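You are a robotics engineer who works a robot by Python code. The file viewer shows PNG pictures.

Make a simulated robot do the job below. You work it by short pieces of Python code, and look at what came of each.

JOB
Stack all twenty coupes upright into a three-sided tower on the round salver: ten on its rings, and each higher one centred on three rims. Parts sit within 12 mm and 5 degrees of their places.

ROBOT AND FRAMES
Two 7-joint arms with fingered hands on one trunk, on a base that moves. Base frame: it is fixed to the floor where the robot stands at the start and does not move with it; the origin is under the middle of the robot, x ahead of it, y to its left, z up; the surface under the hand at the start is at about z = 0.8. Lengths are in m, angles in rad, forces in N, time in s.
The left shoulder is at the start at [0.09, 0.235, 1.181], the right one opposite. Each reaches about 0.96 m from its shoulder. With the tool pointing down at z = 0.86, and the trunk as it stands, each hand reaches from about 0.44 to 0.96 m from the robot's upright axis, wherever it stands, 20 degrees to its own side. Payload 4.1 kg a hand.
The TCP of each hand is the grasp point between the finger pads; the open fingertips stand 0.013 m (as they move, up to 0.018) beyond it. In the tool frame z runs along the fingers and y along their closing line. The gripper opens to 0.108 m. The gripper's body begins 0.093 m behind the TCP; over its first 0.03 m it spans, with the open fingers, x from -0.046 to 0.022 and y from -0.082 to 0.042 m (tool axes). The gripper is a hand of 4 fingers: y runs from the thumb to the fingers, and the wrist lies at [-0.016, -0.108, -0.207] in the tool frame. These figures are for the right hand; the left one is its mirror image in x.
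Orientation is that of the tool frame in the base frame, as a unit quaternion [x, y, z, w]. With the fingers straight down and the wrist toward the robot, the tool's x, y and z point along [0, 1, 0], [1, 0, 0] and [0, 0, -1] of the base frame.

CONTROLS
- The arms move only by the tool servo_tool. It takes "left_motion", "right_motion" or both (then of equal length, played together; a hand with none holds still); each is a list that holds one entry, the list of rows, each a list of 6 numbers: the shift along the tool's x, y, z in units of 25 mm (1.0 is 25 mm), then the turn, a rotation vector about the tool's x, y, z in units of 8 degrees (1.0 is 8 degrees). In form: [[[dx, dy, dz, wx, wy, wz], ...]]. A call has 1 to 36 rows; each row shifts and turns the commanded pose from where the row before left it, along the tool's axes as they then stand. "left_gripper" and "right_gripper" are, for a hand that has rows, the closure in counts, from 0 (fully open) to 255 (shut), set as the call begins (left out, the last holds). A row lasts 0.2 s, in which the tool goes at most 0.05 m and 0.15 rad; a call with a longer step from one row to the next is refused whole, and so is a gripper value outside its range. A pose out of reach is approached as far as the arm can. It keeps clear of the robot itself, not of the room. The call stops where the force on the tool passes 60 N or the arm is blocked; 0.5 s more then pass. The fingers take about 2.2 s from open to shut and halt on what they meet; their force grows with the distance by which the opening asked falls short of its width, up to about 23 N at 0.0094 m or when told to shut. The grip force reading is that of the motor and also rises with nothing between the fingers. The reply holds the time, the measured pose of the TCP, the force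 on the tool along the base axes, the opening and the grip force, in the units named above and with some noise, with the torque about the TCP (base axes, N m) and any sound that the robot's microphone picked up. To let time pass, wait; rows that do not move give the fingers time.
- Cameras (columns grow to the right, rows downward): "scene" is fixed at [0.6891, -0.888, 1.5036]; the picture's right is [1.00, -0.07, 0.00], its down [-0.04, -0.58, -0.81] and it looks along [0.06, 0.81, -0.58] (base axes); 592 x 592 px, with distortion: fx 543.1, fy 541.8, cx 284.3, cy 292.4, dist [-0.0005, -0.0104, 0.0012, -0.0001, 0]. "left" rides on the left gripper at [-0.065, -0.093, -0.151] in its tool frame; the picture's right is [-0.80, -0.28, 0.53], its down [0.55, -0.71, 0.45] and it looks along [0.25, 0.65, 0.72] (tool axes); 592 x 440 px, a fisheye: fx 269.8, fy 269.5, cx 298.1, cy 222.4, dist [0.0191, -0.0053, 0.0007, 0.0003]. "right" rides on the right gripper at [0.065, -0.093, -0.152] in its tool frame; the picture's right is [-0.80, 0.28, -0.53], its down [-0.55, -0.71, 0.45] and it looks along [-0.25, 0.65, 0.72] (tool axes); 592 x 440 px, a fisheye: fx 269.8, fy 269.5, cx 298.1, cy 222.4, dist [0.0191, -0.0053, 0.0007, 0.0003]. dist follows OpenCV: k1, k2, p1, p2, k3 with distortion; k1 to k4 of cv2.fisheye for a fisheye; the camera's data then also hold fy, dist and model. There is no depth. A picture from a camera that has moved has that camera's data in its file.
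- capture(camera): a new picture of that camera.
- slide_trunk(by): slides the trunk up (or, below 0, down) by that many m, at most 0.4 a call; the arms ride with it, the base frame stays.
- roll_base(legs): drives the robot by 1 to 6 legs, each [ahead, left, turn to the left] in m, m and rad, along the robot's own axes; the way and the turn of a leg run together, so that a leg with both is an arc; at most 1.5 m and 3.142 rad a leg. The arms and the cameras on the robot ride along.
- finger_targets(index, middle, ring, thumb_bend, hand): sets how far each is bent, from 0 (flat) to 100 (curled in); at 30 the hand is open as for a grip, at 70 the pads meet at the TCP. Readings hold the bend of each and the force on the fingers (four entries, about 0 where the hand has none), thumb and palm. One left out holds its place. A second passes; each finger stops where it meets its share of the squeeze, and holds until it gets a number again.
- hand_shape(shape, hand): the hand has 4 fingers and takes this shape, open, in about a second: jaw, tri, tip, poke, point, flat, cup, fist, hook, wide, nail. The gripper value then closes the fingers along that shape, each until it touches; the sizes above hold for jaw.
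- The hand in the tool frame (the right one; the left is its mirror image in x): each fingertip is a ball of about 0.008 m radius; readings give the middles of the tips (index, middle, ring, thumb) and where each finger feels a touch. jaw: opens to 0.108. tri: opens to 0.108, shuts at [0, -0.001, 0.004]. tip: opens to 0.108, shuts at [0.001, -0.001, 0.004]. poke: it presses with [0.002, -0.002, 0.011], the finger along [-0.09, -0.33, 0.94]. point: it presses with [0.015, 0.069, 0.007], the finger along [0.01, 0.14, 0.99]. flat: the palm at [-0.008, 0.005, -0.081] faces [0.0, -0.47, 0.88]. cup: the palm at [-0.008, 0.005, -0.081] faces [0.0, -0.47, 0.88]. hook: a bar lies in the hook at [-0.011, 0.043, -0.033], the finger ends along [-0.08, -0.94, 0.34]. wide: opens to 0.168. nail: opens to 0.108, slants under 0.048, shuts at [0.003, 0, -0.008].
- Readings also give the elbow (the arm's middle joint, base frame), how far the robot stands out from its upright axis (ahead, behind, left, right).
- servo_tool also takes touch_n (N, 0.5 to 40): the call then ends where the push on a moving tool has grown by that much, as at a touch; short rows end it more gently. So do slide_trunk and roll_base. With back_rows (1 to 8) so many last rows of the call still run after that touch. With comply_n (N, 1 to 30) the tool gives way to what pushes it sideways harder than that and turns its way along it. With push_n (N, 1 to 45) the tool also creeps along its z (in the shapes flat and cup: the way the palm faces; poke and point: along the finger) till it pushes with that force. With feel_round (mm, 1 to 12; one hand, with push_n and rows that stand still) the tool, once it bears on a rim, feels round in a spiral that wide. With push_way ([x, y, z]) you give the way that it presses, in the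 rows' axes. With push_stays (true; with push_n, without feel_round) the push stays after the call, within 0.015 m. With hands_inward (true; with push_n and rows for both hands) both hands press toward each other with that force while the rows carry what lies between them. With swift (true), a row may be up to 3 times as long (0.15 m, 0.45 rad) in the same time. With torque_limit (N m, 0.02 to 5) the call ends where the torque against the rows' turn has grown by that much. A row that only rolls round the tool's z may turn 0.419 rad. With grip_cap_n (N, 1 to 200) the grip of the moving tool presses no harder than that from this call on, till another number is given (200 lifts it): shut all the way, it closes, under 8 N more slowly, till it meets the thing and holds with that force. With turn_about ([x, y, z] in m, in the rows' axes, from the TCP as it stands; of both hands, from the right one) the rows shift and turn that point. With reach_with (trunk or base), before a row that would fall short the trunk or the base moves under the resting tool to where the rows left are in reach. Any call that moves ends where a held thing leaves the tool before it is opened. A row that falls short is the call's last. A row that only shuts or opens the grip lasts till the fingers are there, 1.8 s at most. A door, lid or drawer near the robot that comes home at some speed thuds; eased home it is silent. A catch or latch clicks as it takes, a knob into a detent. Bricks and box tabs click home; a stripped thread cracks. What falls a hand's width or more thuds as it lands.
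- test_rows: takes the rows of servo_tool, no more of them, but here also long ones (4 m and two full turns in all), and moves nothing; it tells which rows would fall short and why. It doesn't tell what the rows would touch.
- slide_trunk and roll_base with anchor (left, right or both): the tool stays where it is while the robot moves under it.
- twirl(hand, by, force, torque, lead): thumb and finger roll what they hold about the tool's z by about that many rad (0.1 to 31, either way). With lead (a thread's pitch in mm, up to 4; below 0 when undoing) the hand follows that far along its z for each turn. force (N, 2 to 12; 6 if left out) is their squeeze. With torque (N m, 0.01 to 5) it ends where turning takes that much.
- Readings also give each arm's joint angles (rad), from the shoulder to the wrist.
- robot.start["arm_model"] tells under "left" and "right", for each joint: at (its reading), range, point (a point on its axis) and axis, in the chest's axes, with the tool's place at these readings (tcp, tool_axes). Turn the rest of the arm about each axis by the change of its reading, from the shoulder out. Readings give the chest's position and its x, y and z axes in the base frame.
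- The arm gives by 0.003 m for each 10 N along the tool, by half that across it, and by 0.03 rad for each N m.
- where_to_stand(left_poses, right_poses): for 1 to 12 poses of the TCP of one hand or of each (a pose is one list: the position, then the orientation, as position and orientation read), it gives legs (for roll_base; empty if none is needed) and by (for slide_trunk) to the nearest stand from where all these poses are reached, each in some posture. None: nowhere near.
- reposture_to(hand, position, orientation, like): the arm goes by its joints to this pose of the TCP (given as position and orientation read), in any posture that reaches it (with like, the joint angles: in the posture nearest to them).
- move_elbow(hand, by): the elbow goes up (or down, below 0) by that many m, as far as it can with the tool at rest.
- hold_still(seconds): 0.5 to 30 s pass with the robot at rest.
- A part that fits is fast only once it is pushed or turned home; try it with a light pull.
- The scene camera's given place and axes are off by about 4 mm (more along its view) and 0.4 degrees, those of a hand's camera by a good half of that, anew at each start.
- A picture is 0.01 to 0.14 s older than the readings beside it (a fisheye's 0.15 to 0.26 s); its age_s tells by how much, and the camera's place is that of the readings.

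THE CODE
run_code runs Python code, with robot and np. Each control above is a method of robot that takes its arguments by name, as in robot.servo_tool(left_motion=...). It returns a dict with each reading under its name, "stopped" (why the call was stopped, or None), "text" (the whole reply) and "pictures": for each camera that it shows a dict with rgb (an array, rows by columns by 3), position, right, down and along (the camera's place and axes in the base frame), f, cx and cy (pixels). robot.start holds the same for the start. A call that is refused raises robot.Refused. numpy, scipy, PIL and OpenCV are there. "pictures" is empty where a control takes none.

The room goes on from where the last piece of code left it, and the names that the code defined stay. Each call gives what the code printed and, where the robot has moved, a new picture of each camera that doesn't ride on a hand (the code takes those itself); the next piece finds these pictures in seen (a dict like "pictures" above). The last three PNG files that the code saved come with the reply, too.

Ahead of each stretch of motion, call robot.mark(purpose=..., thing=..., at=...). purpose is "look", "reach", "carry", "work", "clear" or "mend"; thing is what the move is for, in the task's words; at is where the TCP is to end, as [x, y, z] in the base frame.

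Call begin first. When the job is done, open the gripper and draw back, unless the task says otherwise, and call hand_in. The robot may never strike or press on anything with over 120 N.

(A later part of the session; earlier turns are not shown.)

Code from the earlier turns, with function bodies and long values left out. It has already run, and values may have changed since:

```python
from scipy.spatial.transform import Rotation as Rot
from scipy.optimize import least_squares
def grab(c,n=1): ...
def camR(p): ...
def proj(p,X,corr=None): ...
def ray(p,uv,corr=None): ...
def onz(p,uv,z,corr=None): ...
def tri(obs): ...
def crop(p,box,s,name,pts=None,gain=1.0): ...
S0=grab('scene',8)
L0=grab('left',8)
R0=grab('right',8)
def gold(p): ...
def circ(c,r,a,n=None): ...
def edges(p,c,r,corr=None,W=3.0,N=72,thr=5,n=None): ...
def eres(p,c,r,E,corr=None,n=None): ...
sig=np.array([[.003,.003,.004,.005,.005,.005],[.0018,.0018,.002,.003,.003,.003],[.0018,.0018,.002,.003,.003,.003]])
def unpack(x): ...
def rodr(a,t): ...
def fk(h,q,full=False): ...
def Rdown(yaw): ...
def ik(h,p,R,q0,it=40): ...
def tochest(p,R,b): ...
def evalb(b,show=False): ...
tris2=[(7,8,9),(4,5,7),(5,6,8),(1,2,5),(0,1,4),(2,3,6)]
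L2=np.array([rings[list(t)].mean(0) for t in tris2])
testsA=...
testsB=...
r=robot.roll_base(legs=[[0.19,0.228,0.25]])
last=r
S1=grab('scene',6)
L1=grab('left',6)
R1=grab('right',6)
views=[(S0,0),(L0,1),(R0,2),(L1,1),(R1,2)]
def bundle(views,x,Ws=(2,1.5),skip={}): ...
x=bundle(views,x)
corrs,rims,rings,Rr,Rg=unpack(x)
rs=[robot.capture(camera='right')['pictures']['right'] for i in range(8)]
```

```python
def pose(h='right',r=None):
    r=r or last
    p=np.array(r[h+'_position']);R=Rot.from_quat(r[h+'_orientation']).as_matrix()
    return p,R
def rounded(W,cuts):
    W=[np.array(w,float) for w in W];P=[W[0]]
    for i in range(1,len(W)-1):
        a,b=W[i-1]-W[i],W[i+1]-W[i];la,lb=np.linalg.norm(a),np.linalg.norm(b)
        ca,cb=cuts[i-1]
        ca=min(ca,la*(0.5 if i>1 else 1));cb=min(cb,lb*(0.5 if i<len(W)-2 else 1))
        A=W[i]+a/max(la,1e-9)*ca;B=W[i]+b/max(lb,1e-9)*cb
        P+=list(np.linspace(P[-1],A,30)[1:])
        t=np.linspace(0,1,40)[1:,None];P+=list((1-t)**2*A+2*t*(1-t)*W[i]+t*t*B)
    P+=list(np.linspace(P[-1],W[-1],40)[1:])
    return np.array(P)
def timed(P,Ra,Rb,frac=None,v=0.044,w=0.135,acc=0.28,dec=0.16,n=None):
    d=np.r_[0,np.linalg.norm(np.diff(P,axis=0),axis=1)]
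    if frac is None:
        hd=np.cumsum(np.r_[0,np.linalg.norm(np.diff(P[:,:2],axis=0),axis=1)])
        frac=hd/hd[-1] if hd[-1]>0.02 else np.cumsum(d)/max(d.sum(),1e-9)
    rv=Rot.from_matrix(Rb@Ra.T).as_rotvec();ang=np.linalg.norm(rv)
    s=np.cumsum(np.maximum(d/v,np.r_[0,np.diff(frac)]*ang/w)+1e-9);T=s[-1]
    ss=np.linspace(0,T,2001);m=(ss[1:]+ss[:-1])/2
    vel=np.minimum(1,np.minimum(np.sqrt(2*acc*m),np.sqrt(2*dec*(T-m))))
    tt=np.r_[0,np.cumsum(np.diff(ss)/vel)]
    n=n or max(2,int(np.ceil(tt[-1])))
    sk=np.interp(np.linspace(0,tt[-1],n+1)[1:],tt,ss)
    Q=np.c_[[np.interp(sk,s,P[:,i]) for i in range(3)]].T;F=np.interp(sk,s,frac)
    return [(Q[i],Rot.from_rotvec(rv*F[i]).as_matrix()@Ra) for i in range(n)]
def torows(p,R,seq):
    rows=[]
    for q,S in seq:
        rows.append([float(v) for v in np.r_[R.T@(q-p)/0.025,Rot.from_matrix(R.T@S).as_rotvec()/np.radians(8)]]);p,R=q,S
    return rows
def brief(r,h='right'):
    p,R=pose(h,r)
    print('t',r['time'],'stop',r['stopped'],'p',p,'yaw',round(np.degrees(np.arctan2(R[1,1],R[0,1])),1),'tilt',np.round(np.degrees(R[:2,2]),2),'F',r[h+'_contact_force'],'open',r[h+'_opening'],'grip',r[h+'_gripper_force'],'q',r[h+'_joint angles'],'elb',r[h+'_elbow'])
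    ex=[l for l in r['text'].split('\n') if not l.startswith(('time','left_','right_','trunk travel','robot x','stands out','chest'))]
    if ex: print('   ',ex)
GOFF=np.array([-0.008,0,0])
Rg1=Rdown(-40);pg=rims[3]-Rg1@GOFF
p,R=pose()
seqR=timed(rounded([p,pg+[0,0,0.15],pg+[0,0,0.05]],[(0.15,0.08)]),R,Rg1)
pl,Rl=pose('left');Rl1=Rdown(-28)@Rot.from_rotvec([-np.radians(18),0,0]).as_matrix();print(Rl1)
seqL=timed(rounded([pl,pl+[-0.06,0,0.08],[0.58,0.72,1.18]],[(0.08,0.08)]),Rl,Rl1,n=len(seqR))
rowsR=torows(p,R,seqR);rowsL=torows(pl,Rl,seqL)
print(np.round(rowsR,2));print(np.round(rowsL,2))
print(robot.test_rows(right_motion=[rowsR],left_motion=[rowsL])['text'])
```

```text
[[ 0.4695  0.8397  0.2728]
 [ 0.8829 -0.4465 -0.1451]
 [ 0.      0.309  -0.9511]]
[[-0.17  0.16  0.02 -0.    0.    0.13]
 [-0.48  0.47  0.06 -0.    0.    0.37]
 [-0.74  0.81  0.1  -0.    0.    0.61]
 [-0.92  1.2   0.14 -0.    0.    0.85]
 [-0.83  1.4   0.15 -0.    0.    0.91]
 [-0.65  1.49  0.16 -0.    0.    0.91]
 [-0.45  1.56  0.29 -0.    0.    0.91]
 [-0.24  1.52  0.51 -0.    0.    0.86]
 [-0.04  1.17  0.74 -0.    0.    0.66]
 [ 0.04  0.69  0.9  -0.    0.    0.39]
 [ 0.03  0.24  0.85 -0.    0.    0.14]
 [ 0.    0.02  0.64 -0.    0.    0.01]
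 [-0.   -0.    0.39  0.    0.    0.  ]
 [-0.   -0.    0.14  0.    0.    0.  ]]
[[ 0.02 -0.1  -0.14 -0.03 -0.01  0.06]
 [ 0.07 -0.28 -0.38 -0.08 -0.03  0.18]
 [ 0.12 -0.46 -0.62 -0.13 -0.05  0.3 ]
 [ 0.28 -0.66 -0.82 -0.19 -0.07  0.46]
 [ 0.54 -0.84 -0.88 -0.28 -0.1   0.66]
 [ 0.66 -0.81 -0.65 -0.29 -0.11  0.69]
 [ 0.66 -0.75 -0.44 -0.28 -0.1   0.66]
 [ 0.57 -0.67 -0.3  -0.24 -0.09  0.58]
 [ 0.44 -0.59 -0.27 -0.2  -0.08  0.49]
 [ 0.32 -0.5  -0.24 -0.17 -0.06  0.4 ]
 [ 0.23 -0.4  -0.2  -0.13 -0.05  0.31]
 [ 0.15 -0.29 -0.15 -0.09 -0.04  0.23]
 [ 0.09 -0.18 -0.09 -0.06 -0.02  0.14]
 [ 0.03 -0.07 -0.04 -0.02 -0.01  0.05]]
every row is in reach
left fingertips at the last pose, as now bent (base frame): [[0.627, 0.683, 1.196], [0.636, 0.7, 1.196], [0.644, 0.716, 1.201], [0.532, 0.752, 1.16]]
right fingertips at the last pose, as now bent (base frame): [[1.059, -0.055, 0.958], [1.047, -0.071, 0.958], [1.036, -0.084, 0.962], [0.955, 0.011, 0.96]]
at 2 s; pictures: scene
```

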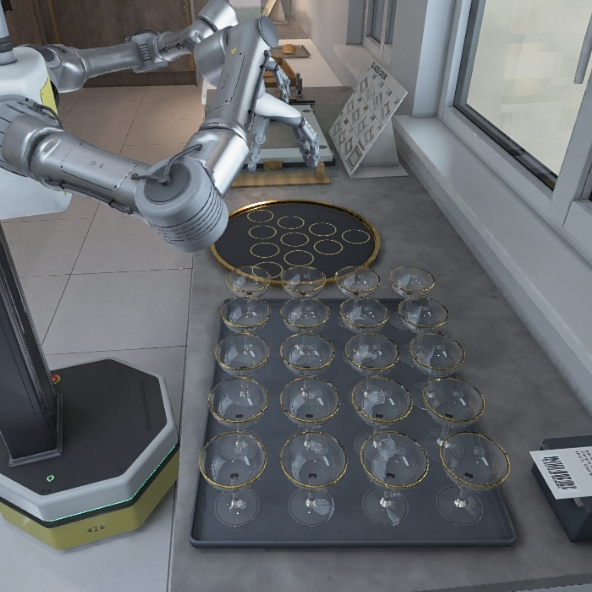

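```python
robot.mark(purpose='reach',thing='first coupe on the tray',at=[float(v) for v in pg+[0,0,-0.005]])
last=robot.servo_tool(right_motion=[rowsR],left_motion=[rowsL])
brief(last);brief(last,'left');print('target',seqR[-1][0],seqL[-1][0]);print(last['pictures'].keys(),last['chest position'])
robot.hold_still(seconds=0.5) if False else None
S2=grab('scene',4);L2v=grab('left',4);R2=grab('right',4)
def overlay(p,name,box=None,s=2,extra=None,gain=1.3,C=None):
    a=np.linspace(0,2*np.pi,24,endpoint=False)
    C=rims if C is None else C
    pts=[((255,0,0),np.vstack([proj(p,circ(c,Rr,a)) for c in C]+[proj(p,circ(c,Rg,a)) for c in rings]))]
    if extra is not None: pts.append(((0,255,0),proj(p,extra)))
    H,W=p['rgb'].shape[:2]
    return crop(p,box or (0,0,W,H),s,name,pts,gain)
S2['corr']=corrs[0];L2v['corr']=corrs[1];R2['corr']=corrs[2]
def tips(r=None):
    r=r or last;p,R=pose('right',r);return p+np.array(r['right_fingertips'])@R.T
overlay(L2v,'a.png');overlay(R2,'b.png',extra=tips());overlay(S2,'c.png',(330,170,480,320),7,extra=tips());
```

```text
t 6.4 stop None p [ 1.0064 -0.0213  0.9616] yaw -39.8 tilt [0.06 0.15] F [0.3, -0.6, 0.3] open 0.108 grip 0.2 q [1.044, 1.037, -0.637, 1.194, -2.452, 1.564, -2.014] elb [0.6317, -0.1451, 1.1291]
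    ["left joints allow a turn about the tool's z of: [3.316, -2.967]", "right joints allow a turn about the tool's z of: [1.047, -0.873]"]
t 6.4 stop None p [0.5787 0.7178 1.1831] yaw -27.7 tilt [15.75 -8.33] F [-0.6, -0.1, -0.7] open 0.1076 grip 0.0 q [0.175, 1.667, 0.344, 2.215, 1.929, -0.944, 0.054] elb [0.1215, 0.8815, 1.2218]
    ["left joints allow a turn about the tool's z of: [3.316, -2.967]", "right joints allow a turn about the tool's z of: [1.047, -0.873]"]
target [ 1.0073 -0.0234  0.9605] [0.58 0.72 1.18]
dict_keys([]) [0.1648, 0.2574, 1.1694]
at 6 s; pictures: scene, a.png, b.png, c.png
```

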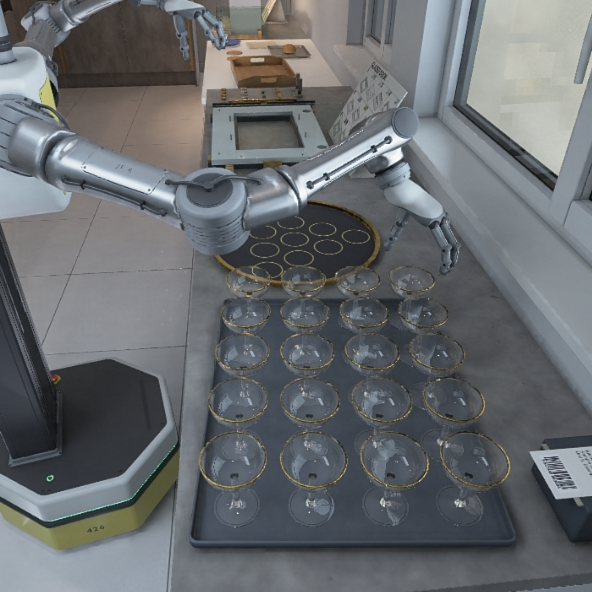

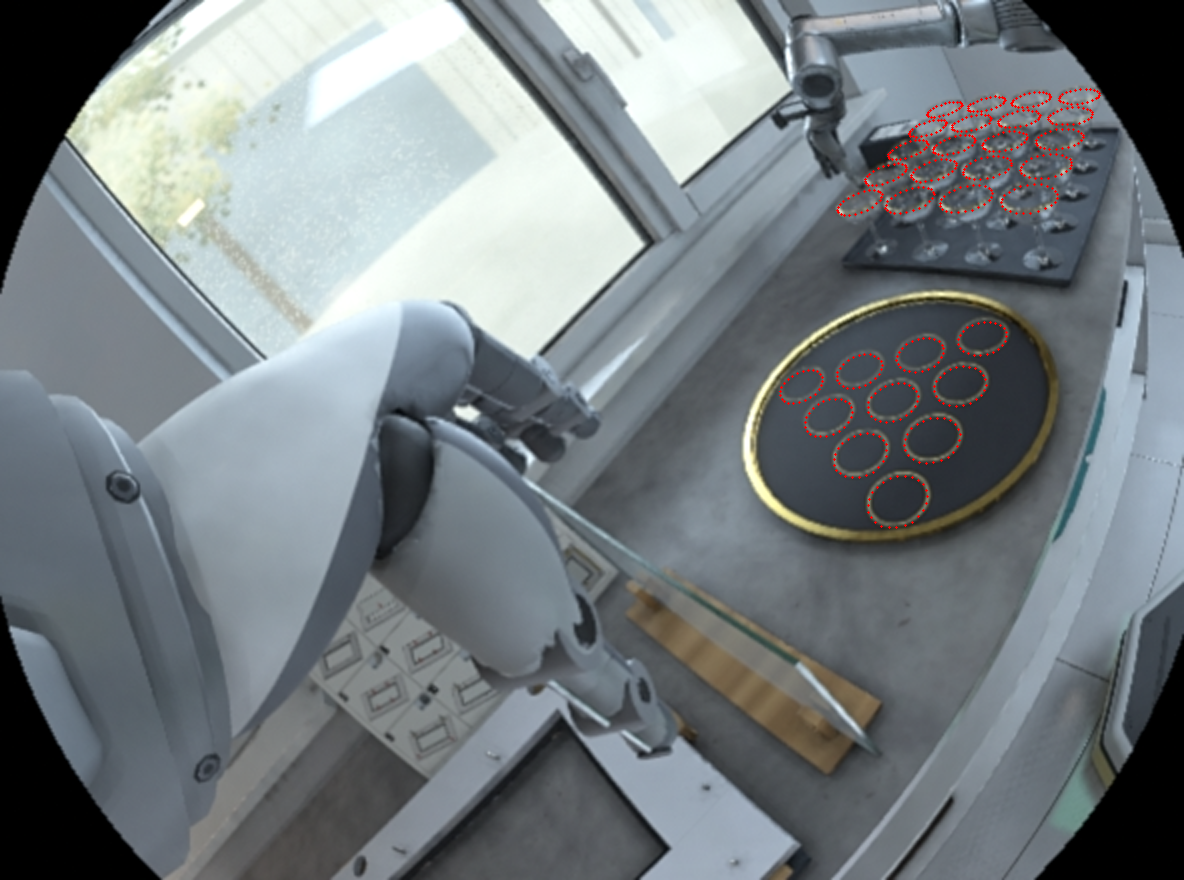

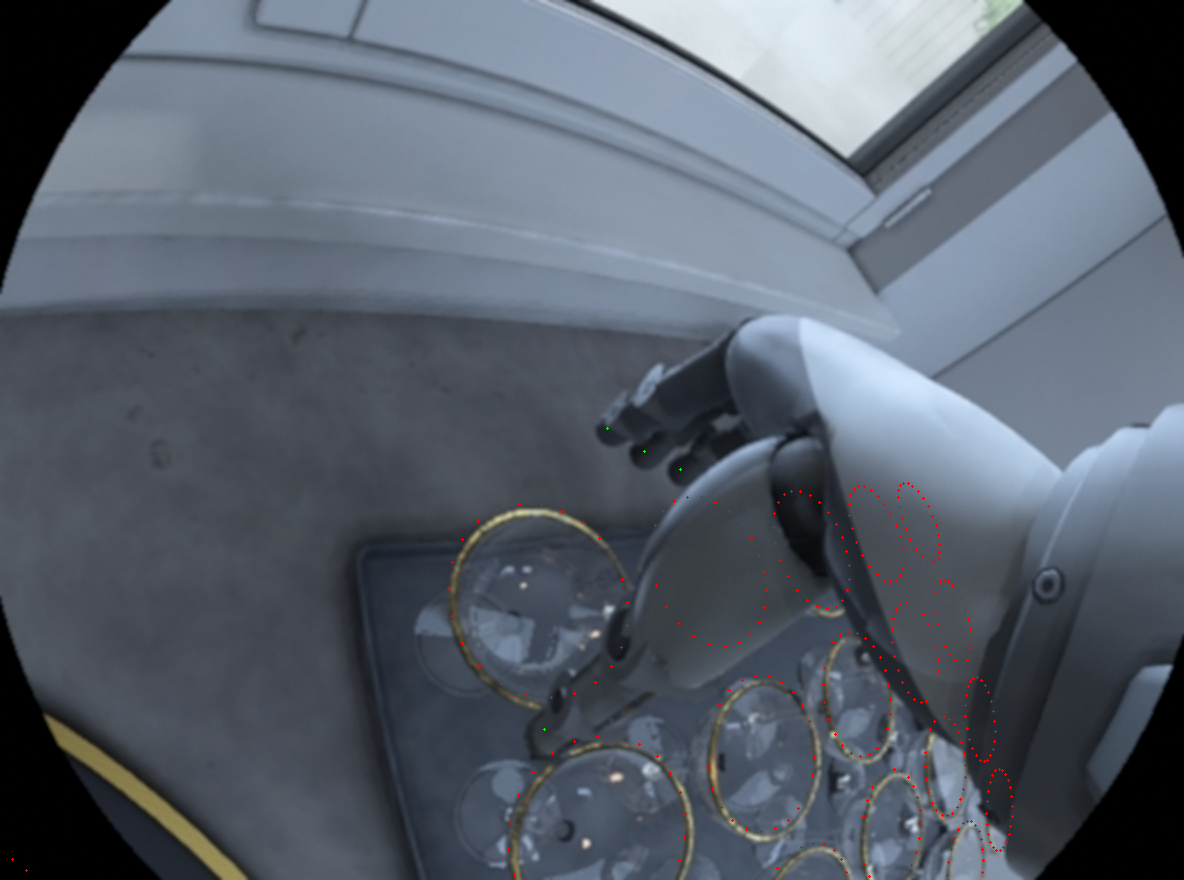

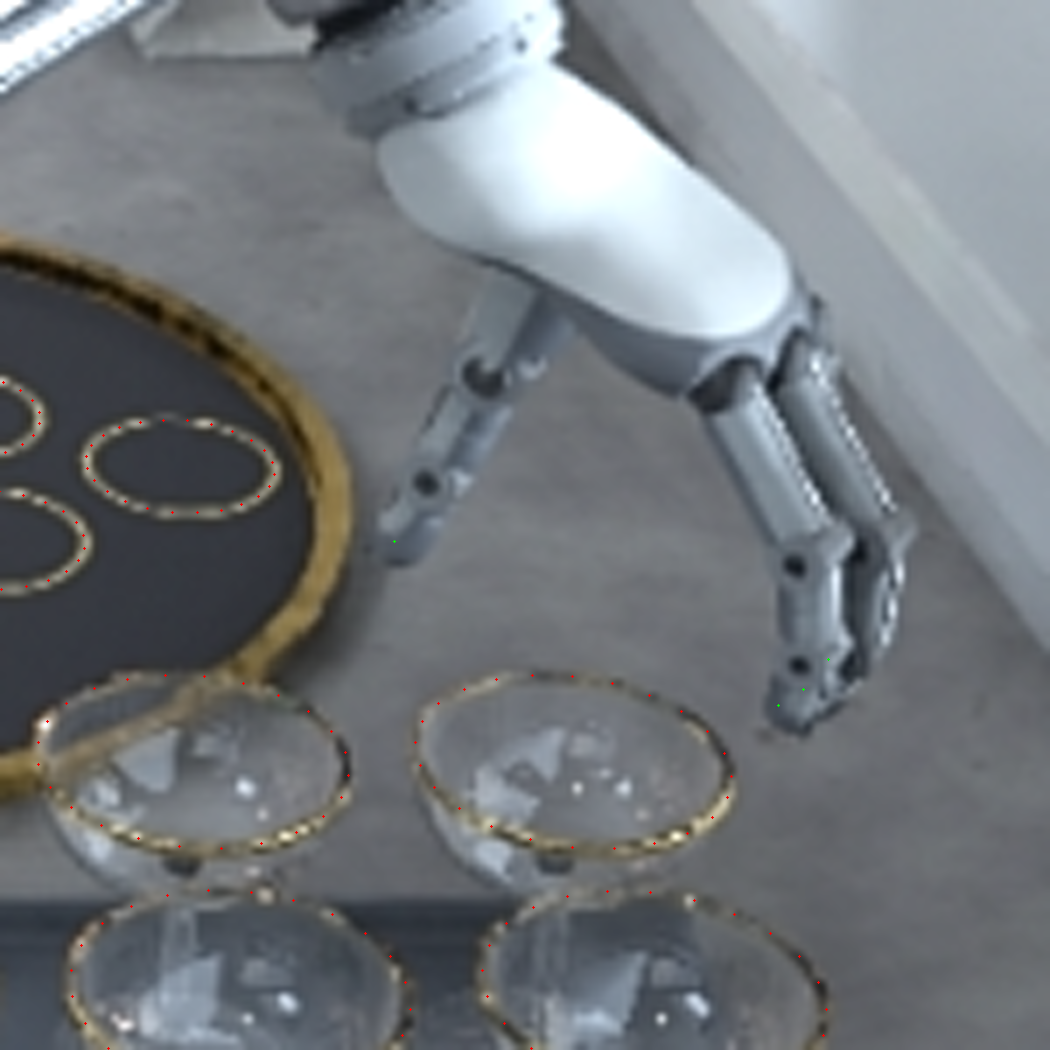

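```python
def rigid(p,t):
    q=dict(p);Rz=Rot.from_euler('z',t[2]).as_matrix()
    q['position']=Rz@p['position']+[t[0],t[1],0]
    for k in ('right','down','along'): q[k]=Rz@p[k]
    return q
def bundle2(views,x,Ws=(2.5,1.5),skip={},old=(1,2)):
    nv=len(views)
    y=np.r_[x[:82],np.zeros(6*nv+3)]
    vs=np.array([.0006]*3+[.0012]*3)
    for W in Ws:
        corrs,rims,rings,Rr,Rg=unpack(y);dv=y[82:-3].reshape(nv,6)
        pk=[]
        for vi,(p,ci) in enumerate(views):
            gold(p);ob=[]
            pp=rigid(p,y[-3:]) if vi in old else p
            for k in range(30):
                if k in skip.get(vi,()): continue
                c=rims[k] if k<20 else rings[k-20]; r=Rr if k<20 else Rg
                E=edges(pp,c,r,corrs[ci]+dv[vi],W)
                if len(E)>25: ob.append((k,E))
            pk.append((np.concatenate([np.full(len(E),k) for k,E in ob]),np.vstack([E for k,E in ob])))
        def f(y):
            corrs,rims,rings,Rr,Rg=unpack(y);dv=y[82:-3].reshape(nv,6)
            C=np.r_[rims,rings];RR=np.r_[np.full(20,Rr),np.full(10,Rg)]
            o=[]
            for vi,(p,ci) in enumerate(views):
                pp=rigid(p,y[-3:]) if vi in old else p
                K,E=pk[vi];X=C[K]+RR[K][:,None]*np.c_[np.cos(E[:,0]),np.sin(E[:,0]),0*E[:,0]]
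                e=((proj(pp,X,corrs[ci]+dv[vi])-E[:,1:3])*E[:,3:5]).sum(1)
                o.append(e/(1+(e/0.5)**2)**.25)
            return np.r_[np.concatenate(o),(corrs/sig).ravel()*0.7,(dv/vs).ravel()*0.7,y[-3:]/0.004*0.7]
        s=least_squares(f,y,x_scale=0.001,max_nfev=8);y=s.x
    cov=np.linalg.inv(s.jac.T@s.jac)*0.49
    print('med',np.median(np.abs(s.fun)),y[78:82],'odo',y[-3:]);print(y[:18].reshape(3,6));print('sd',np.sqrt(np.diag(cov))[12:18]);print(y[82:-3].reshape(nv,6))
    return y[:82]
views=[(S0,0),(L0,1),(R0,2),(L1,1),(R1,2),(L2v,1),(R2,2)]
skip={5:range(4,20)}
x=bundle2(views,x,skip=skip)
corrs,rims,rings,Rr,Rg=unpack(x)
for p,ci in views: p['corr']=corrs[ci]
S2['corr']=corrs[0]
print(rims[[0,3,16,19]]);print(rings[[0,3,5,9]])
overlay(R2,'b.png',(190,170,390,420),5,extra=tips());overlay(S2,'c.png',(330,170,480,320),7,extra=tips());
```

```text
med 0.09356650058053975 [0.9126 0.8075 0.0432 0.0347] odo [0.0021 0.0007 0.0009]
[[-0.0042 -0.0024  0.0018 -0.0017 -0.0015  0.0037]
 [-0.0004  0.0021 -0.      0.0014 -0.0047  0.0014]
 [-0.0023 -0.0005 -0.0013 -0.0004 -0.0032 -0.0002]]
sd [0.0009 0.0009 0.0011 0.0011 0.001  0.0011]
[[-0.0002 -0.0001  0.     -0.0001 -0.0001  0.0002]
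 [ 0.0002  0.0004  0.0004  0.0004 -0.0003 -0.0004]
 [ 0.0001  0.      0.0002  0.0012  0.0004  0.0007]
 [-0.0003 -0.0002 -0.0007 -0.0014 -0.0004  0.0004]
 [ 0.0002  0.0003 -0.0005 -0.0006  0.     -0.0015]
 [ 0.0001 -0.      0.0002  0.0013 -0.      0.0002]
 [-0.0006 -0.0004  0.0002 -0.0006 -0.001   0.0008]]
[[ 0.6811 -0.0057  0.9126]
 [ 0.998  -0.0268  0.9126]
 [ 0.6524 -0.4277  0.9126]
 [ 0.9696 -0.4491  0.9126]]
[[0.7179 0.4579 0.8075]
 [0.7245 0.1825 0.8075]
 [0.8008 0.3223 0.8075]
 [0.9598 0.3264 0.8075]]
at 6 s; pictures: b.png, c.png
```

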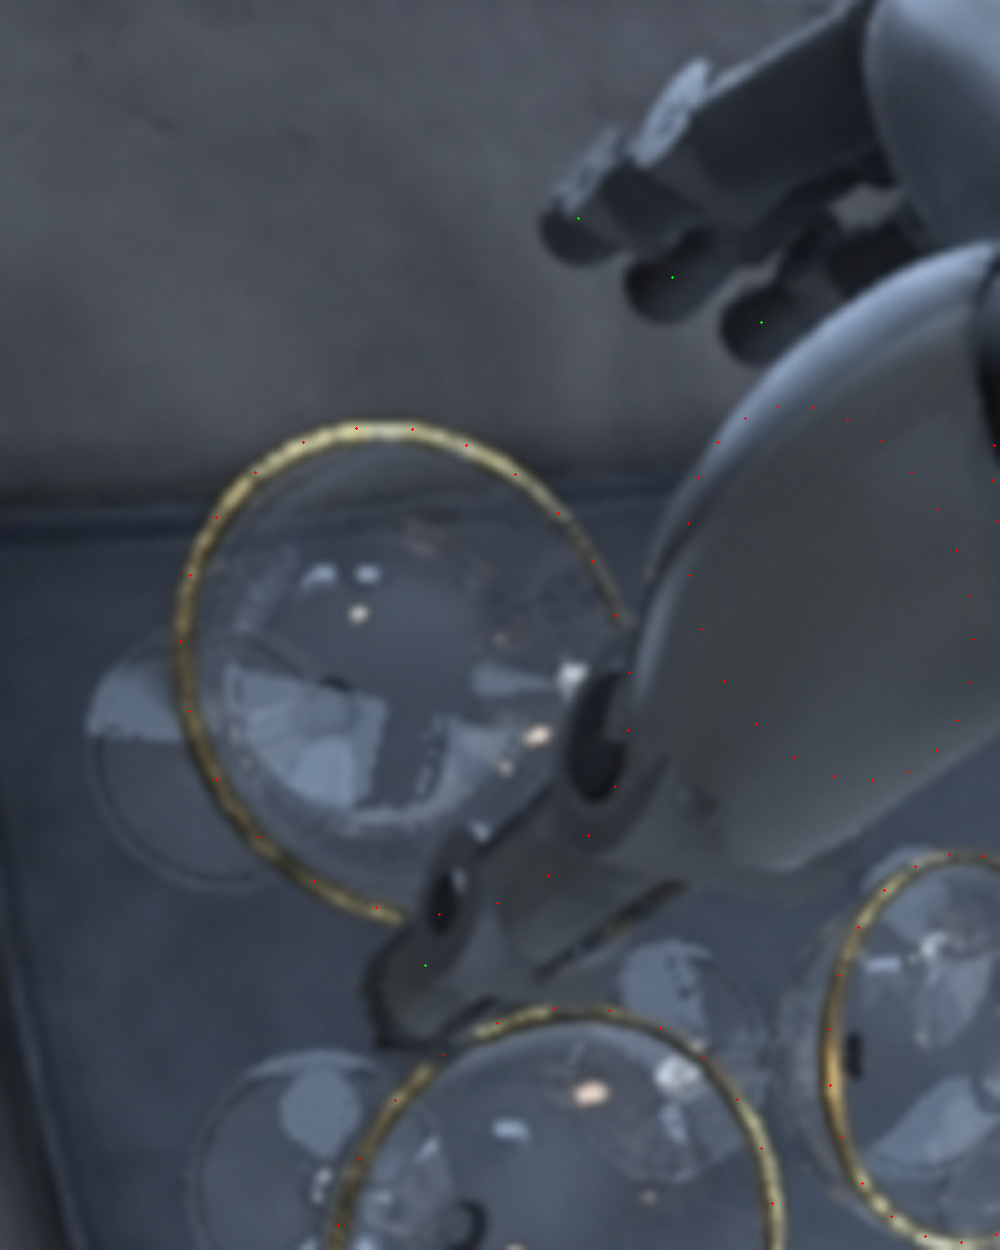

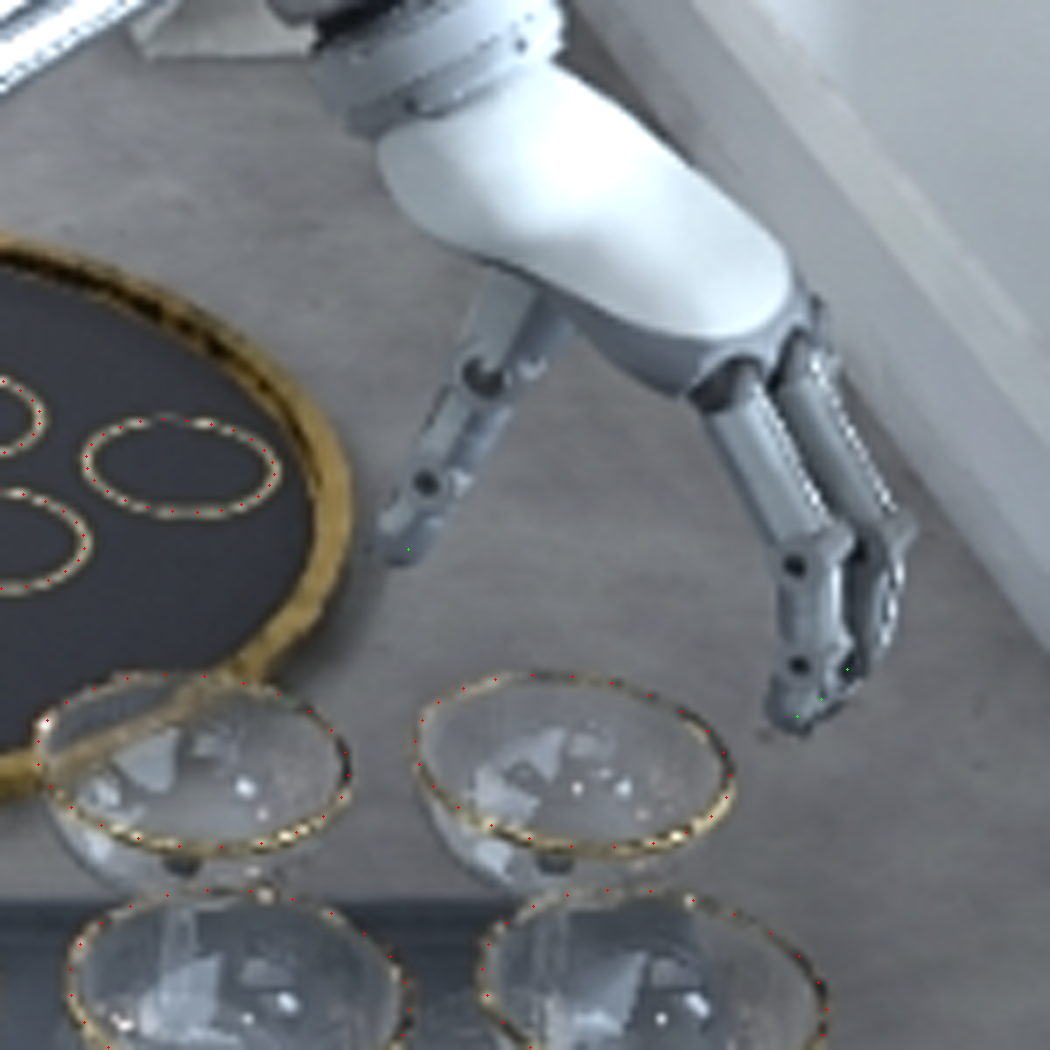

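```python
LOG=[]
def run(seq,**kw):
    global last
    p,R=pose()
    rows=torows(p,R,seq)
    last=robot.servo_tool(right_motion=[rows],**kw)
    LOG.append((p,seq[-1][0],pose()[0],last['stopped']))
    brief(last);print('    err mm',np.round((pose()[0]-seq[-1][0])*1000,1),'rows',len(rows))
    return last
def still(n,**kw):
    global last
    last=robot.servo_tool(right_motion=[[[0.]*6]*n],**kw);brief(last);return last
def fing():
    for k in last:
        if k.startswith('right_') and any(s in k for s in ('bend','finger','touch')): print('   ',k,last[k])
pg=rims[3]-Rg1@GOFF+[0,0,-0.004]
p,R=pose()
run(timed(rounded([p,[pg[0],pg[1],pg[2]+0.025],pg],[(0.01,0.01)]),R,Rg1,v=0.02))
still(1,right_gripper=255,grip_cap_n=8);fing()
print(last['text'])
S3=grab('scene',3);R3=grab('right',3);S3['corr']=corrs[0];R3['corr']=corrs[2]
overlay(R3,'b.png',(190,170,390,420),5,extra=tips());overlay(S3,'c.png',(340,200,480,340),7,extra=tips());
```

```text
t 8.4 stop None p [ 1.0034 -0.0217  0.9101] yaw -39.8 tilt [0.06 0.15] F [-0.8, 0.1, 0.3] open 0.108 grip 0.0 q [0.977, 1.018, -0.667, 1.197, -2.47, 1.492, -1.963] elb [0.6275, -0.1527, 1.1077]
    ["right joints allow a turn about the tool's z of: [1.047, -0.873]"]
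    err mm [ 0.2 -1.   1.5] rows 8
t 9.9 stop None p [ 1.0033 -0.0212  0.9099] yaw -39.8 tilt [0.06 0.15] F [-0.2, 0.3, 0.3] open 0.08 grip 8.0 q [0.977, 1.016, -0.667, 1.197, -2.47, 1.492, -1.963] elb [0.6275, -0.1527, 1.1077]
    ["right joints allow a turn about the tool's z of: [1.047, -0.873]"]
    right_bend [41.0, 39.0, 41.0, 40.0]
    right_finger forces [1.7, 1.9, 1.5, 0.0, 4.7, 0.0]
    right_fingertips [[0.0087, 0.0458, 0.0038], [-0.0098, 0.0501, 0.0046], [-0.027, 0.0476, -0.0004], [-0.0054, -0.0468, 0.0032]]
    right_touch [[0.0072, 0.0411, -0.0008], [-0.0093, 0.0444, 0.0027], [-0.0276, 0.042, -0.0022], [-0.0058, -0.0415, -0.0031]]
time: 9.9
left_position: [0.5787, 0.7178, 1.1829]
left_orientation: [0.845, 0.511, 0.081, 0.135]
left_contact_force: [-0.1, -0.4, -0.3]
left_mean force: [-0.09, -0.06, 0.09]
left_wrist_torque: [-0.02, 0.03, 0.03]
left_opening: 0.1076
left_gripper_force: 0.1
left_shape: jaw
left_bend: [30.0, 30.0, 30.0, 30.0]
left_finger forces: [0.0, 0.1, 0.1, 0.0, 0.0, 0.1]
left_fingertips: [[-0.0089, 0.0611, 0.0046], [0.0096, 0.0618, 0.0039], [0.0282, 0.0619, -0.0002], [0.0068, -0.0611, 0.0023]]
left_joint angles: [0.176, 1.669, 0.344, 2.215, 1.929, -0.944, 0.054]
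left_elbow: [0.1215, 0.8815, 1.2218]
right_position: [1.0033, -0.0212, 0.9099]
right_orientation: [0.906, 0.424, 0.001, -0.001]
right_contact_force: [-0.2, 0.3, 0.3]
right_mean force: [-0.16, 0.0, -0.04]
right_wrist_torque: [0.01, 0.0, 0.0]
right_opening: 0.08
right_gripper_force: 8.0
right_shape: jaw
right_bend: [41.0, 39.0, 41.0, 40.0]
right_finger forces: [1.7, 1.9, 1.5, 0.0, 4.7, 0.0]
right_fingertips: [[0.0087, 0.0458, 0.0038], [-0.0098, 0.0501, 0.0046], [-0.027, 0.0476, -0.0004], [-0.0054, -0.0468, 0.0032]]
right_touch: [[0.0072, 0.0411, -0.0008], [-0.0093, 0.0444, 0.0027], [-0.0276, 0.042, -0.0022], [-0.0058, -0.0415, -0.0031]]
right_joint angles: [0.977, 1.016, -0.667, 1.197, -2.47, 1.492, -1.963]
right_elbow: [0.6275, -0.1527, 1.1077]
right joints allow a turn about the tool's z of: [1.047, -0.873]
trunk travel left (down, up): [-0.675, 0.265]
robot x, y, heading: [0.1615, 0.2574, 0.246]
stands out: [0.802, 0.289, 0.692, 0.585]
chest position: [0.1649, 0.2574, 1.1694]
chest axes: [[0.9699, 0.2435, -0.0036], [-0.2435, 0.9699, -0.0003], [0.0034, 0.0011, 1.0]]
at 10 s; pictures: scene, b.png, c.png
```

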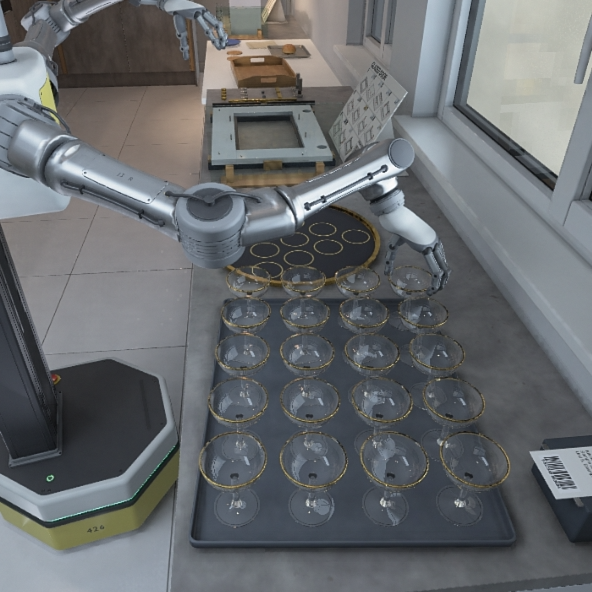

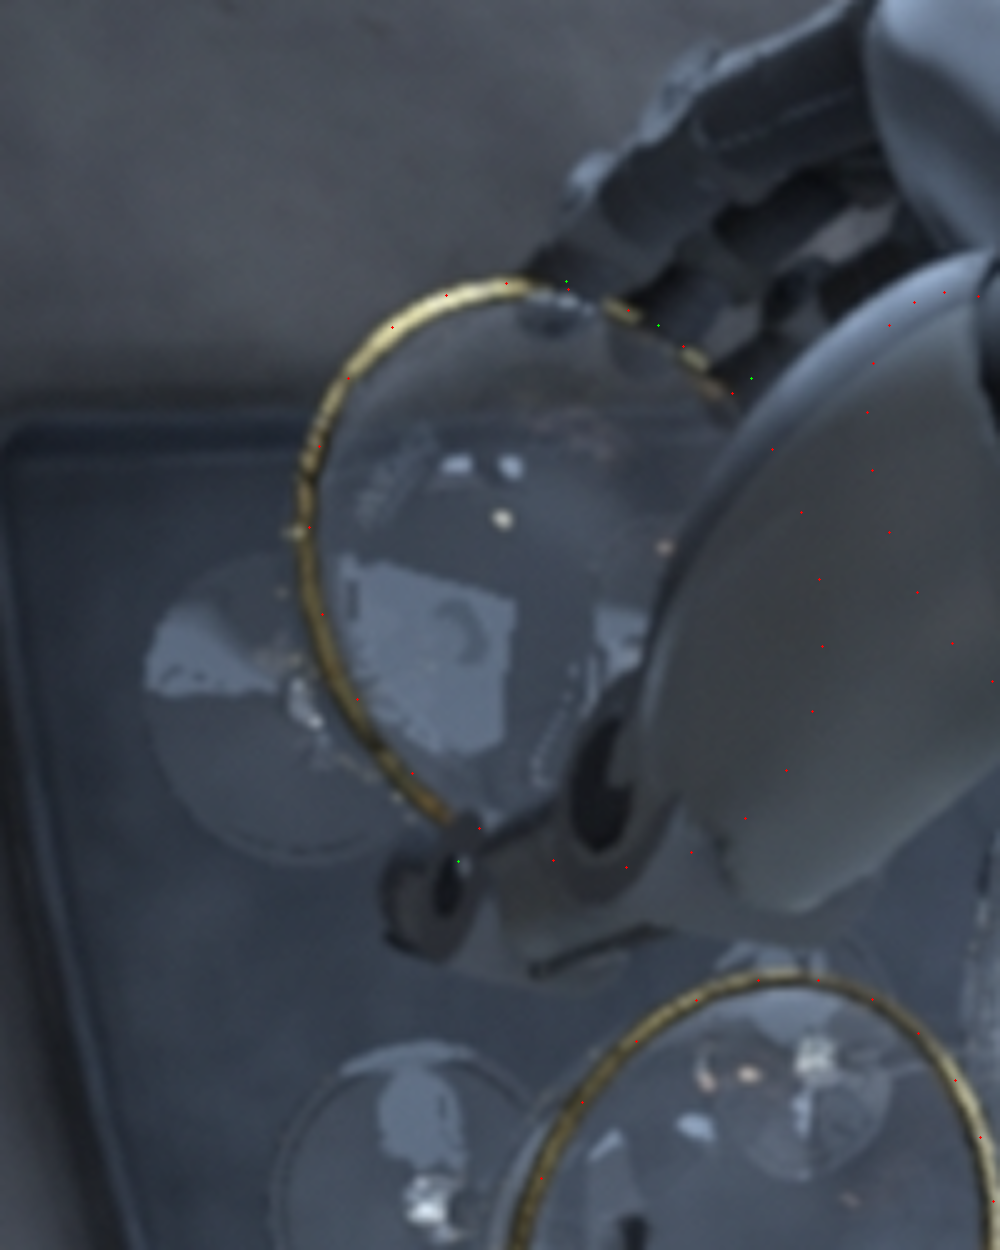

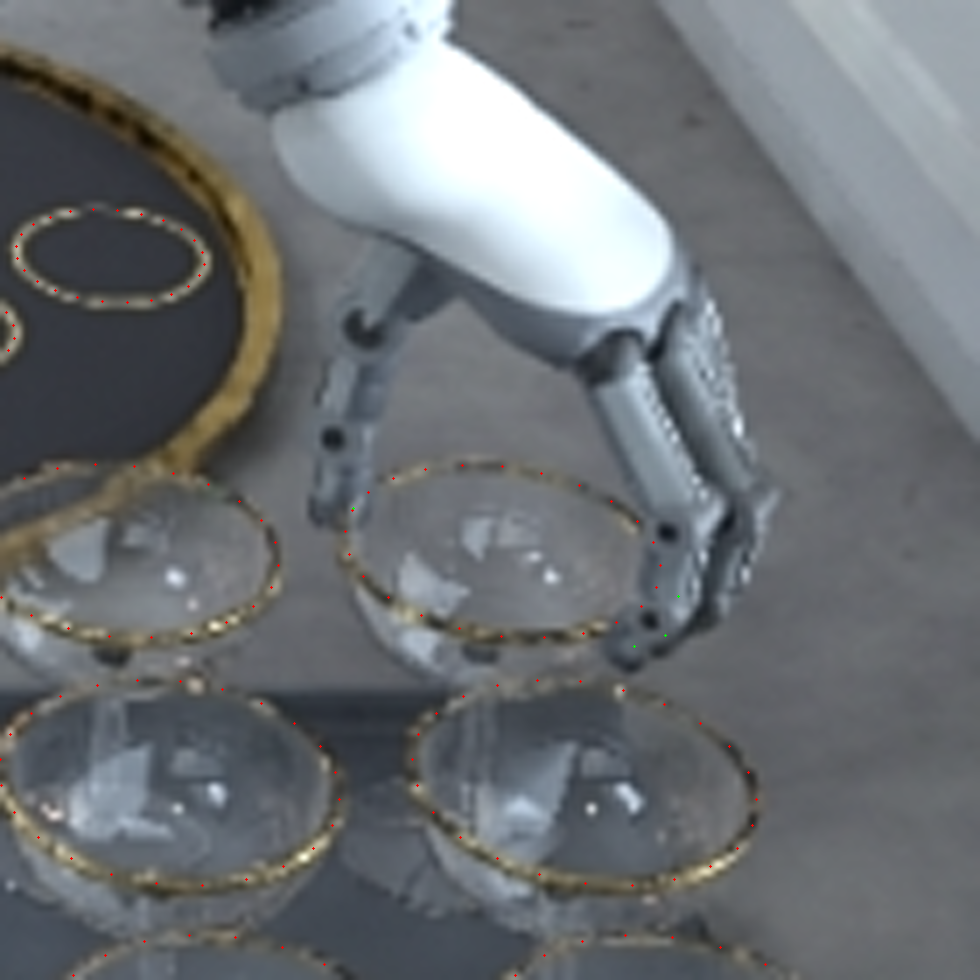

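```python
GH=0.107
zz=np.linspace(0,0.042,15)
PROF=np.r_[np.c_[0.0445*np.sqrt(1-(zz/0.0421)**2),-zz+0.001],np.c_[np.full(8,0.006),np.linspace(-0.042,-0.098,8)],np.c_[np.linspace(0.006,0.0335,8),np.linspace(-0.099,-GH+0.004,8)],np.c_[np.linspace(0.0335,0,10),np.full(10,-GH+0.001)],np.c_[np.linspace(0.0445,0,12),np.full(12,0.001)]]
def gg(a,b):
    d=np.hypot(*(a[:2]-b[:2]))
    if d>0.16 or abs(a[2]-b[2])>0.17: return 0.06
    dr=np.clip(d-PROF[:,0][:,None]-PROF[:,0][None,:],0,None);dz=(a[2]+PROF[:,1])[:,None]-(b[2]+PROF[:,1])[None,:]
    return np.hypot(dr,dz).min()
def pg_(P,b):
    d=np.hypot(*(P[:,:2]-b[:2]).T)
    return np.hypot(np.clip(d[:,None]-PROF[:,0],0,None),P[:,2][:,None]-b[2]-PROF[:,1]).min(1)
TO=np.array([[0.0092,0.0614,0.0049],[-0.0104,0.0619,0.004],[-0.0278,0.0616,0.0001],[-0.0067,-0.0608,0.003]])
TC=np.array([[0.0087,0.0458,0.0038],[-0.0098,0.0501,0.0046],[-0.027,0.0476,-0.0004],[-0.0054,-0.0468,0.0032]])
def handpts(T):
    return np.r_[T,T+[0,0,-0.008],T+[0,0,-0.016],[[-0.01,0.06,-0.04],[-0.03,0.055,-0.04],[0.01,0.06,-0.04],[0,-0.05,-0.04],[0.065,-0.093,-0.13]]]
def clearance(seq,others,held=None,T=TO):
    p,R=pose();S=[(p,R)]+list(seq);cg=[];cf=[]
    for (a,Ra),(b,Rb) in zip(S[:-1],S[1:]):
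        g=f=0.06
        for t in (0.34,0.67,1):
            q=a+(b-a)*t;Q=Ra+(Rb-Ra)*t;H=q+handpts(T)@Q.T
            for o in others:
                if np.hypot(*(o[:2]-q[:2]))>0.2: continue
                f=min(f,pg_(H,o).min()-0.0085)
                if held is not None: g=min(g,gg(q+Q@held,o))
        cg.append(g);cf.append(f)
    return np.round(np.array(cg)*1000).astype(int),np.round(np.array(cf)*1000).astype(int)
def fitrim(ps,c0,r=None,tilt=False,Ws=(5,2.5,1.5),wts=None,zsd=0.01,verbose=True):
    r=r or Rr;c=np.r_[c0,0,0].astype(float);wts=wts or [1]*len(ps)
    for W in Ws:
        Es=[edges(p,c[:3],r,None,W if p.get('near') else min(W,2.0),n=[c[3],c[4],1]) for p in ps]
        def f(c):
            o=[w*eres(p,c[:3],r,E,n=[c[3],c[4],1]) for p,E,w in zip(ps,Es,wts) if len(E)>8]
            return np.r_[np.concatenate(o+[[0.]]),(c[:2]-c0[:2])/0.02,(c[2]-c0[2])/zsd,c[3:]/(0.1 if tilt else 1e-4)]
        s=least_squares(f,c,loss='cauchy',f_scale=0.5,x_scale=0.001);c=s.x
    if verbose: print('      fit',c[:3],'tilt',np.round(np.degrees(c[3:]),1),'n',[len(E) for E in Es],'med',round(float(np.median(np.abs(s.fun))),2))
    return c
def look(n=2):
    global Sv,Lv,Rv
    Sv=grab('scene',n);Lv=grab('left',n);Rv=grab('right',n)
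    Sv['corr']=corrs[0];Lv['corr']=corrs[1];Rv['corr']=corrs[2];Rv['near']=True
def inhand(h0,**kw):
    p,R=pose();c=fitrim([Rv],p+R@h0,**kw);h=R.T@(c[:3]-p);print('    in hand mm',np.round(h*1000,1));return h
tray={k:rims[k].copy() for k in range(20)}
placed={}
cen=rings.mean(0)
T1=cen+(rings-cen)*1.015
print(np.linalg.norm(rings[0]-rings[3])/3)
Rv=R3;Rv['near']=True
p,R=pose();h=inhand(R.T@(rims[3]-p))
del tray[3]
zrim1=0.9126+0.002
tgt=np.r_[T1[7,:2],zrim1]
ph=tgt+[0,0,0.022]-Rg1@h
seq=timed(rounded([p,p+[0,0,0.075],[ph[0],ph[1],p[2]+0.075],ph],[(0.05,0.07),(0.07,0.045)]),R,Rg1,acc=0.2)
print(clearance(seq,list(tray.values()),h,TC))
robot.mark(purpose='carry',thing='coupe 1 to its ring on the salver',at=[float(v) for v in tgt-Rg1@h])
run(seq);fing();look()
h=inhand(h);p,R=pose()
fitrim([Sv,Lv,Rv],p+R@h,tilt=True);fitrim([Sv,Lv],p+R@h,tilt=True);fitrim([Rv],p+R@h,tilt=True)
overlay(Rv,'b.png',(100,120,420,440),3,C=[p+R@h]);overlay(Sv,'c.png',(240,130,400,290),6,C=[p+R@h]);overlay(Lv,'a.png',(330,90,530,290),5,C=[p+R@h]);
```

```text
0.09179636956012892
      fit [ 0.9969 -0.0254  0.9135] tilt [0. 0.] n [33] med 0.18
    in hand mm [-7.3 -2.3 -3.6]
(array([16, 17, 22, 32, 29, 33, 54, 60, 60, 60, 60, 60, 60, 60, 60, 60, 60]), array([15, 15, 24, 44, 60, 60, 60, 60, 60, 60, 60, 60, 60, 60, 60, 60, 60]))
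t 13.9 stop None p [0.8871 0.3739 0.929 ] yaw -40.1 tilt [-0.16 -0.2 ] F [0.2, -0.2, -1.1] open 0.0782 grip 7.9 q [1.457, 0.435, -1.208, 1.101, -2.278, 1.766, -1.328] elb [0.6857, 0.1171, 1.1742]
    ["right joints allow a turn about the tool's z of: [0.873, -1.571]"]
    err mm [ 0.4 -1.2 -4. ] rows 17
    right_bend [42.0, 39.0, 41.0, 42.0]
    right_finger forces [3.9, 2.5, 1.6, 0.0, 7.6, 0.0]
    right_fingertips [[0.0088, 0.0447, 0.0045], [-0.0098, 0.0487, 0.0038], [-0.0285, 0.0483, -0.0003], [-0.0051, -0.0454, 0.0031]]
    right_touch [[0.0069, 0.0407, -0.0019], [-0.0094, 0.0446, 0.003], [-0.0276, 0.042, -0.0024], [-0.0056, -0.041, -0.0023]]
      fit [0.8824 0.3688 0.9326] tilt [-0. -0.] n [27] med 0.11
    in hand mm [-7.  -0.3 -3.6]
      fit [0.883  0.3677 0.9307] tilt [-1.3  0.5] n [29, 36, 28] med 0.22
      fit [0.8821 0.3679 0.9313] tilt [-1.7  1.2] n [34, 37] med 0.24
      fit [0.8819 0.3696 0.9336] tilt [ 0.  -0.8] n [28] med 0.14
at 14 s; pictures: scene, b.png, c.png, a.png
```

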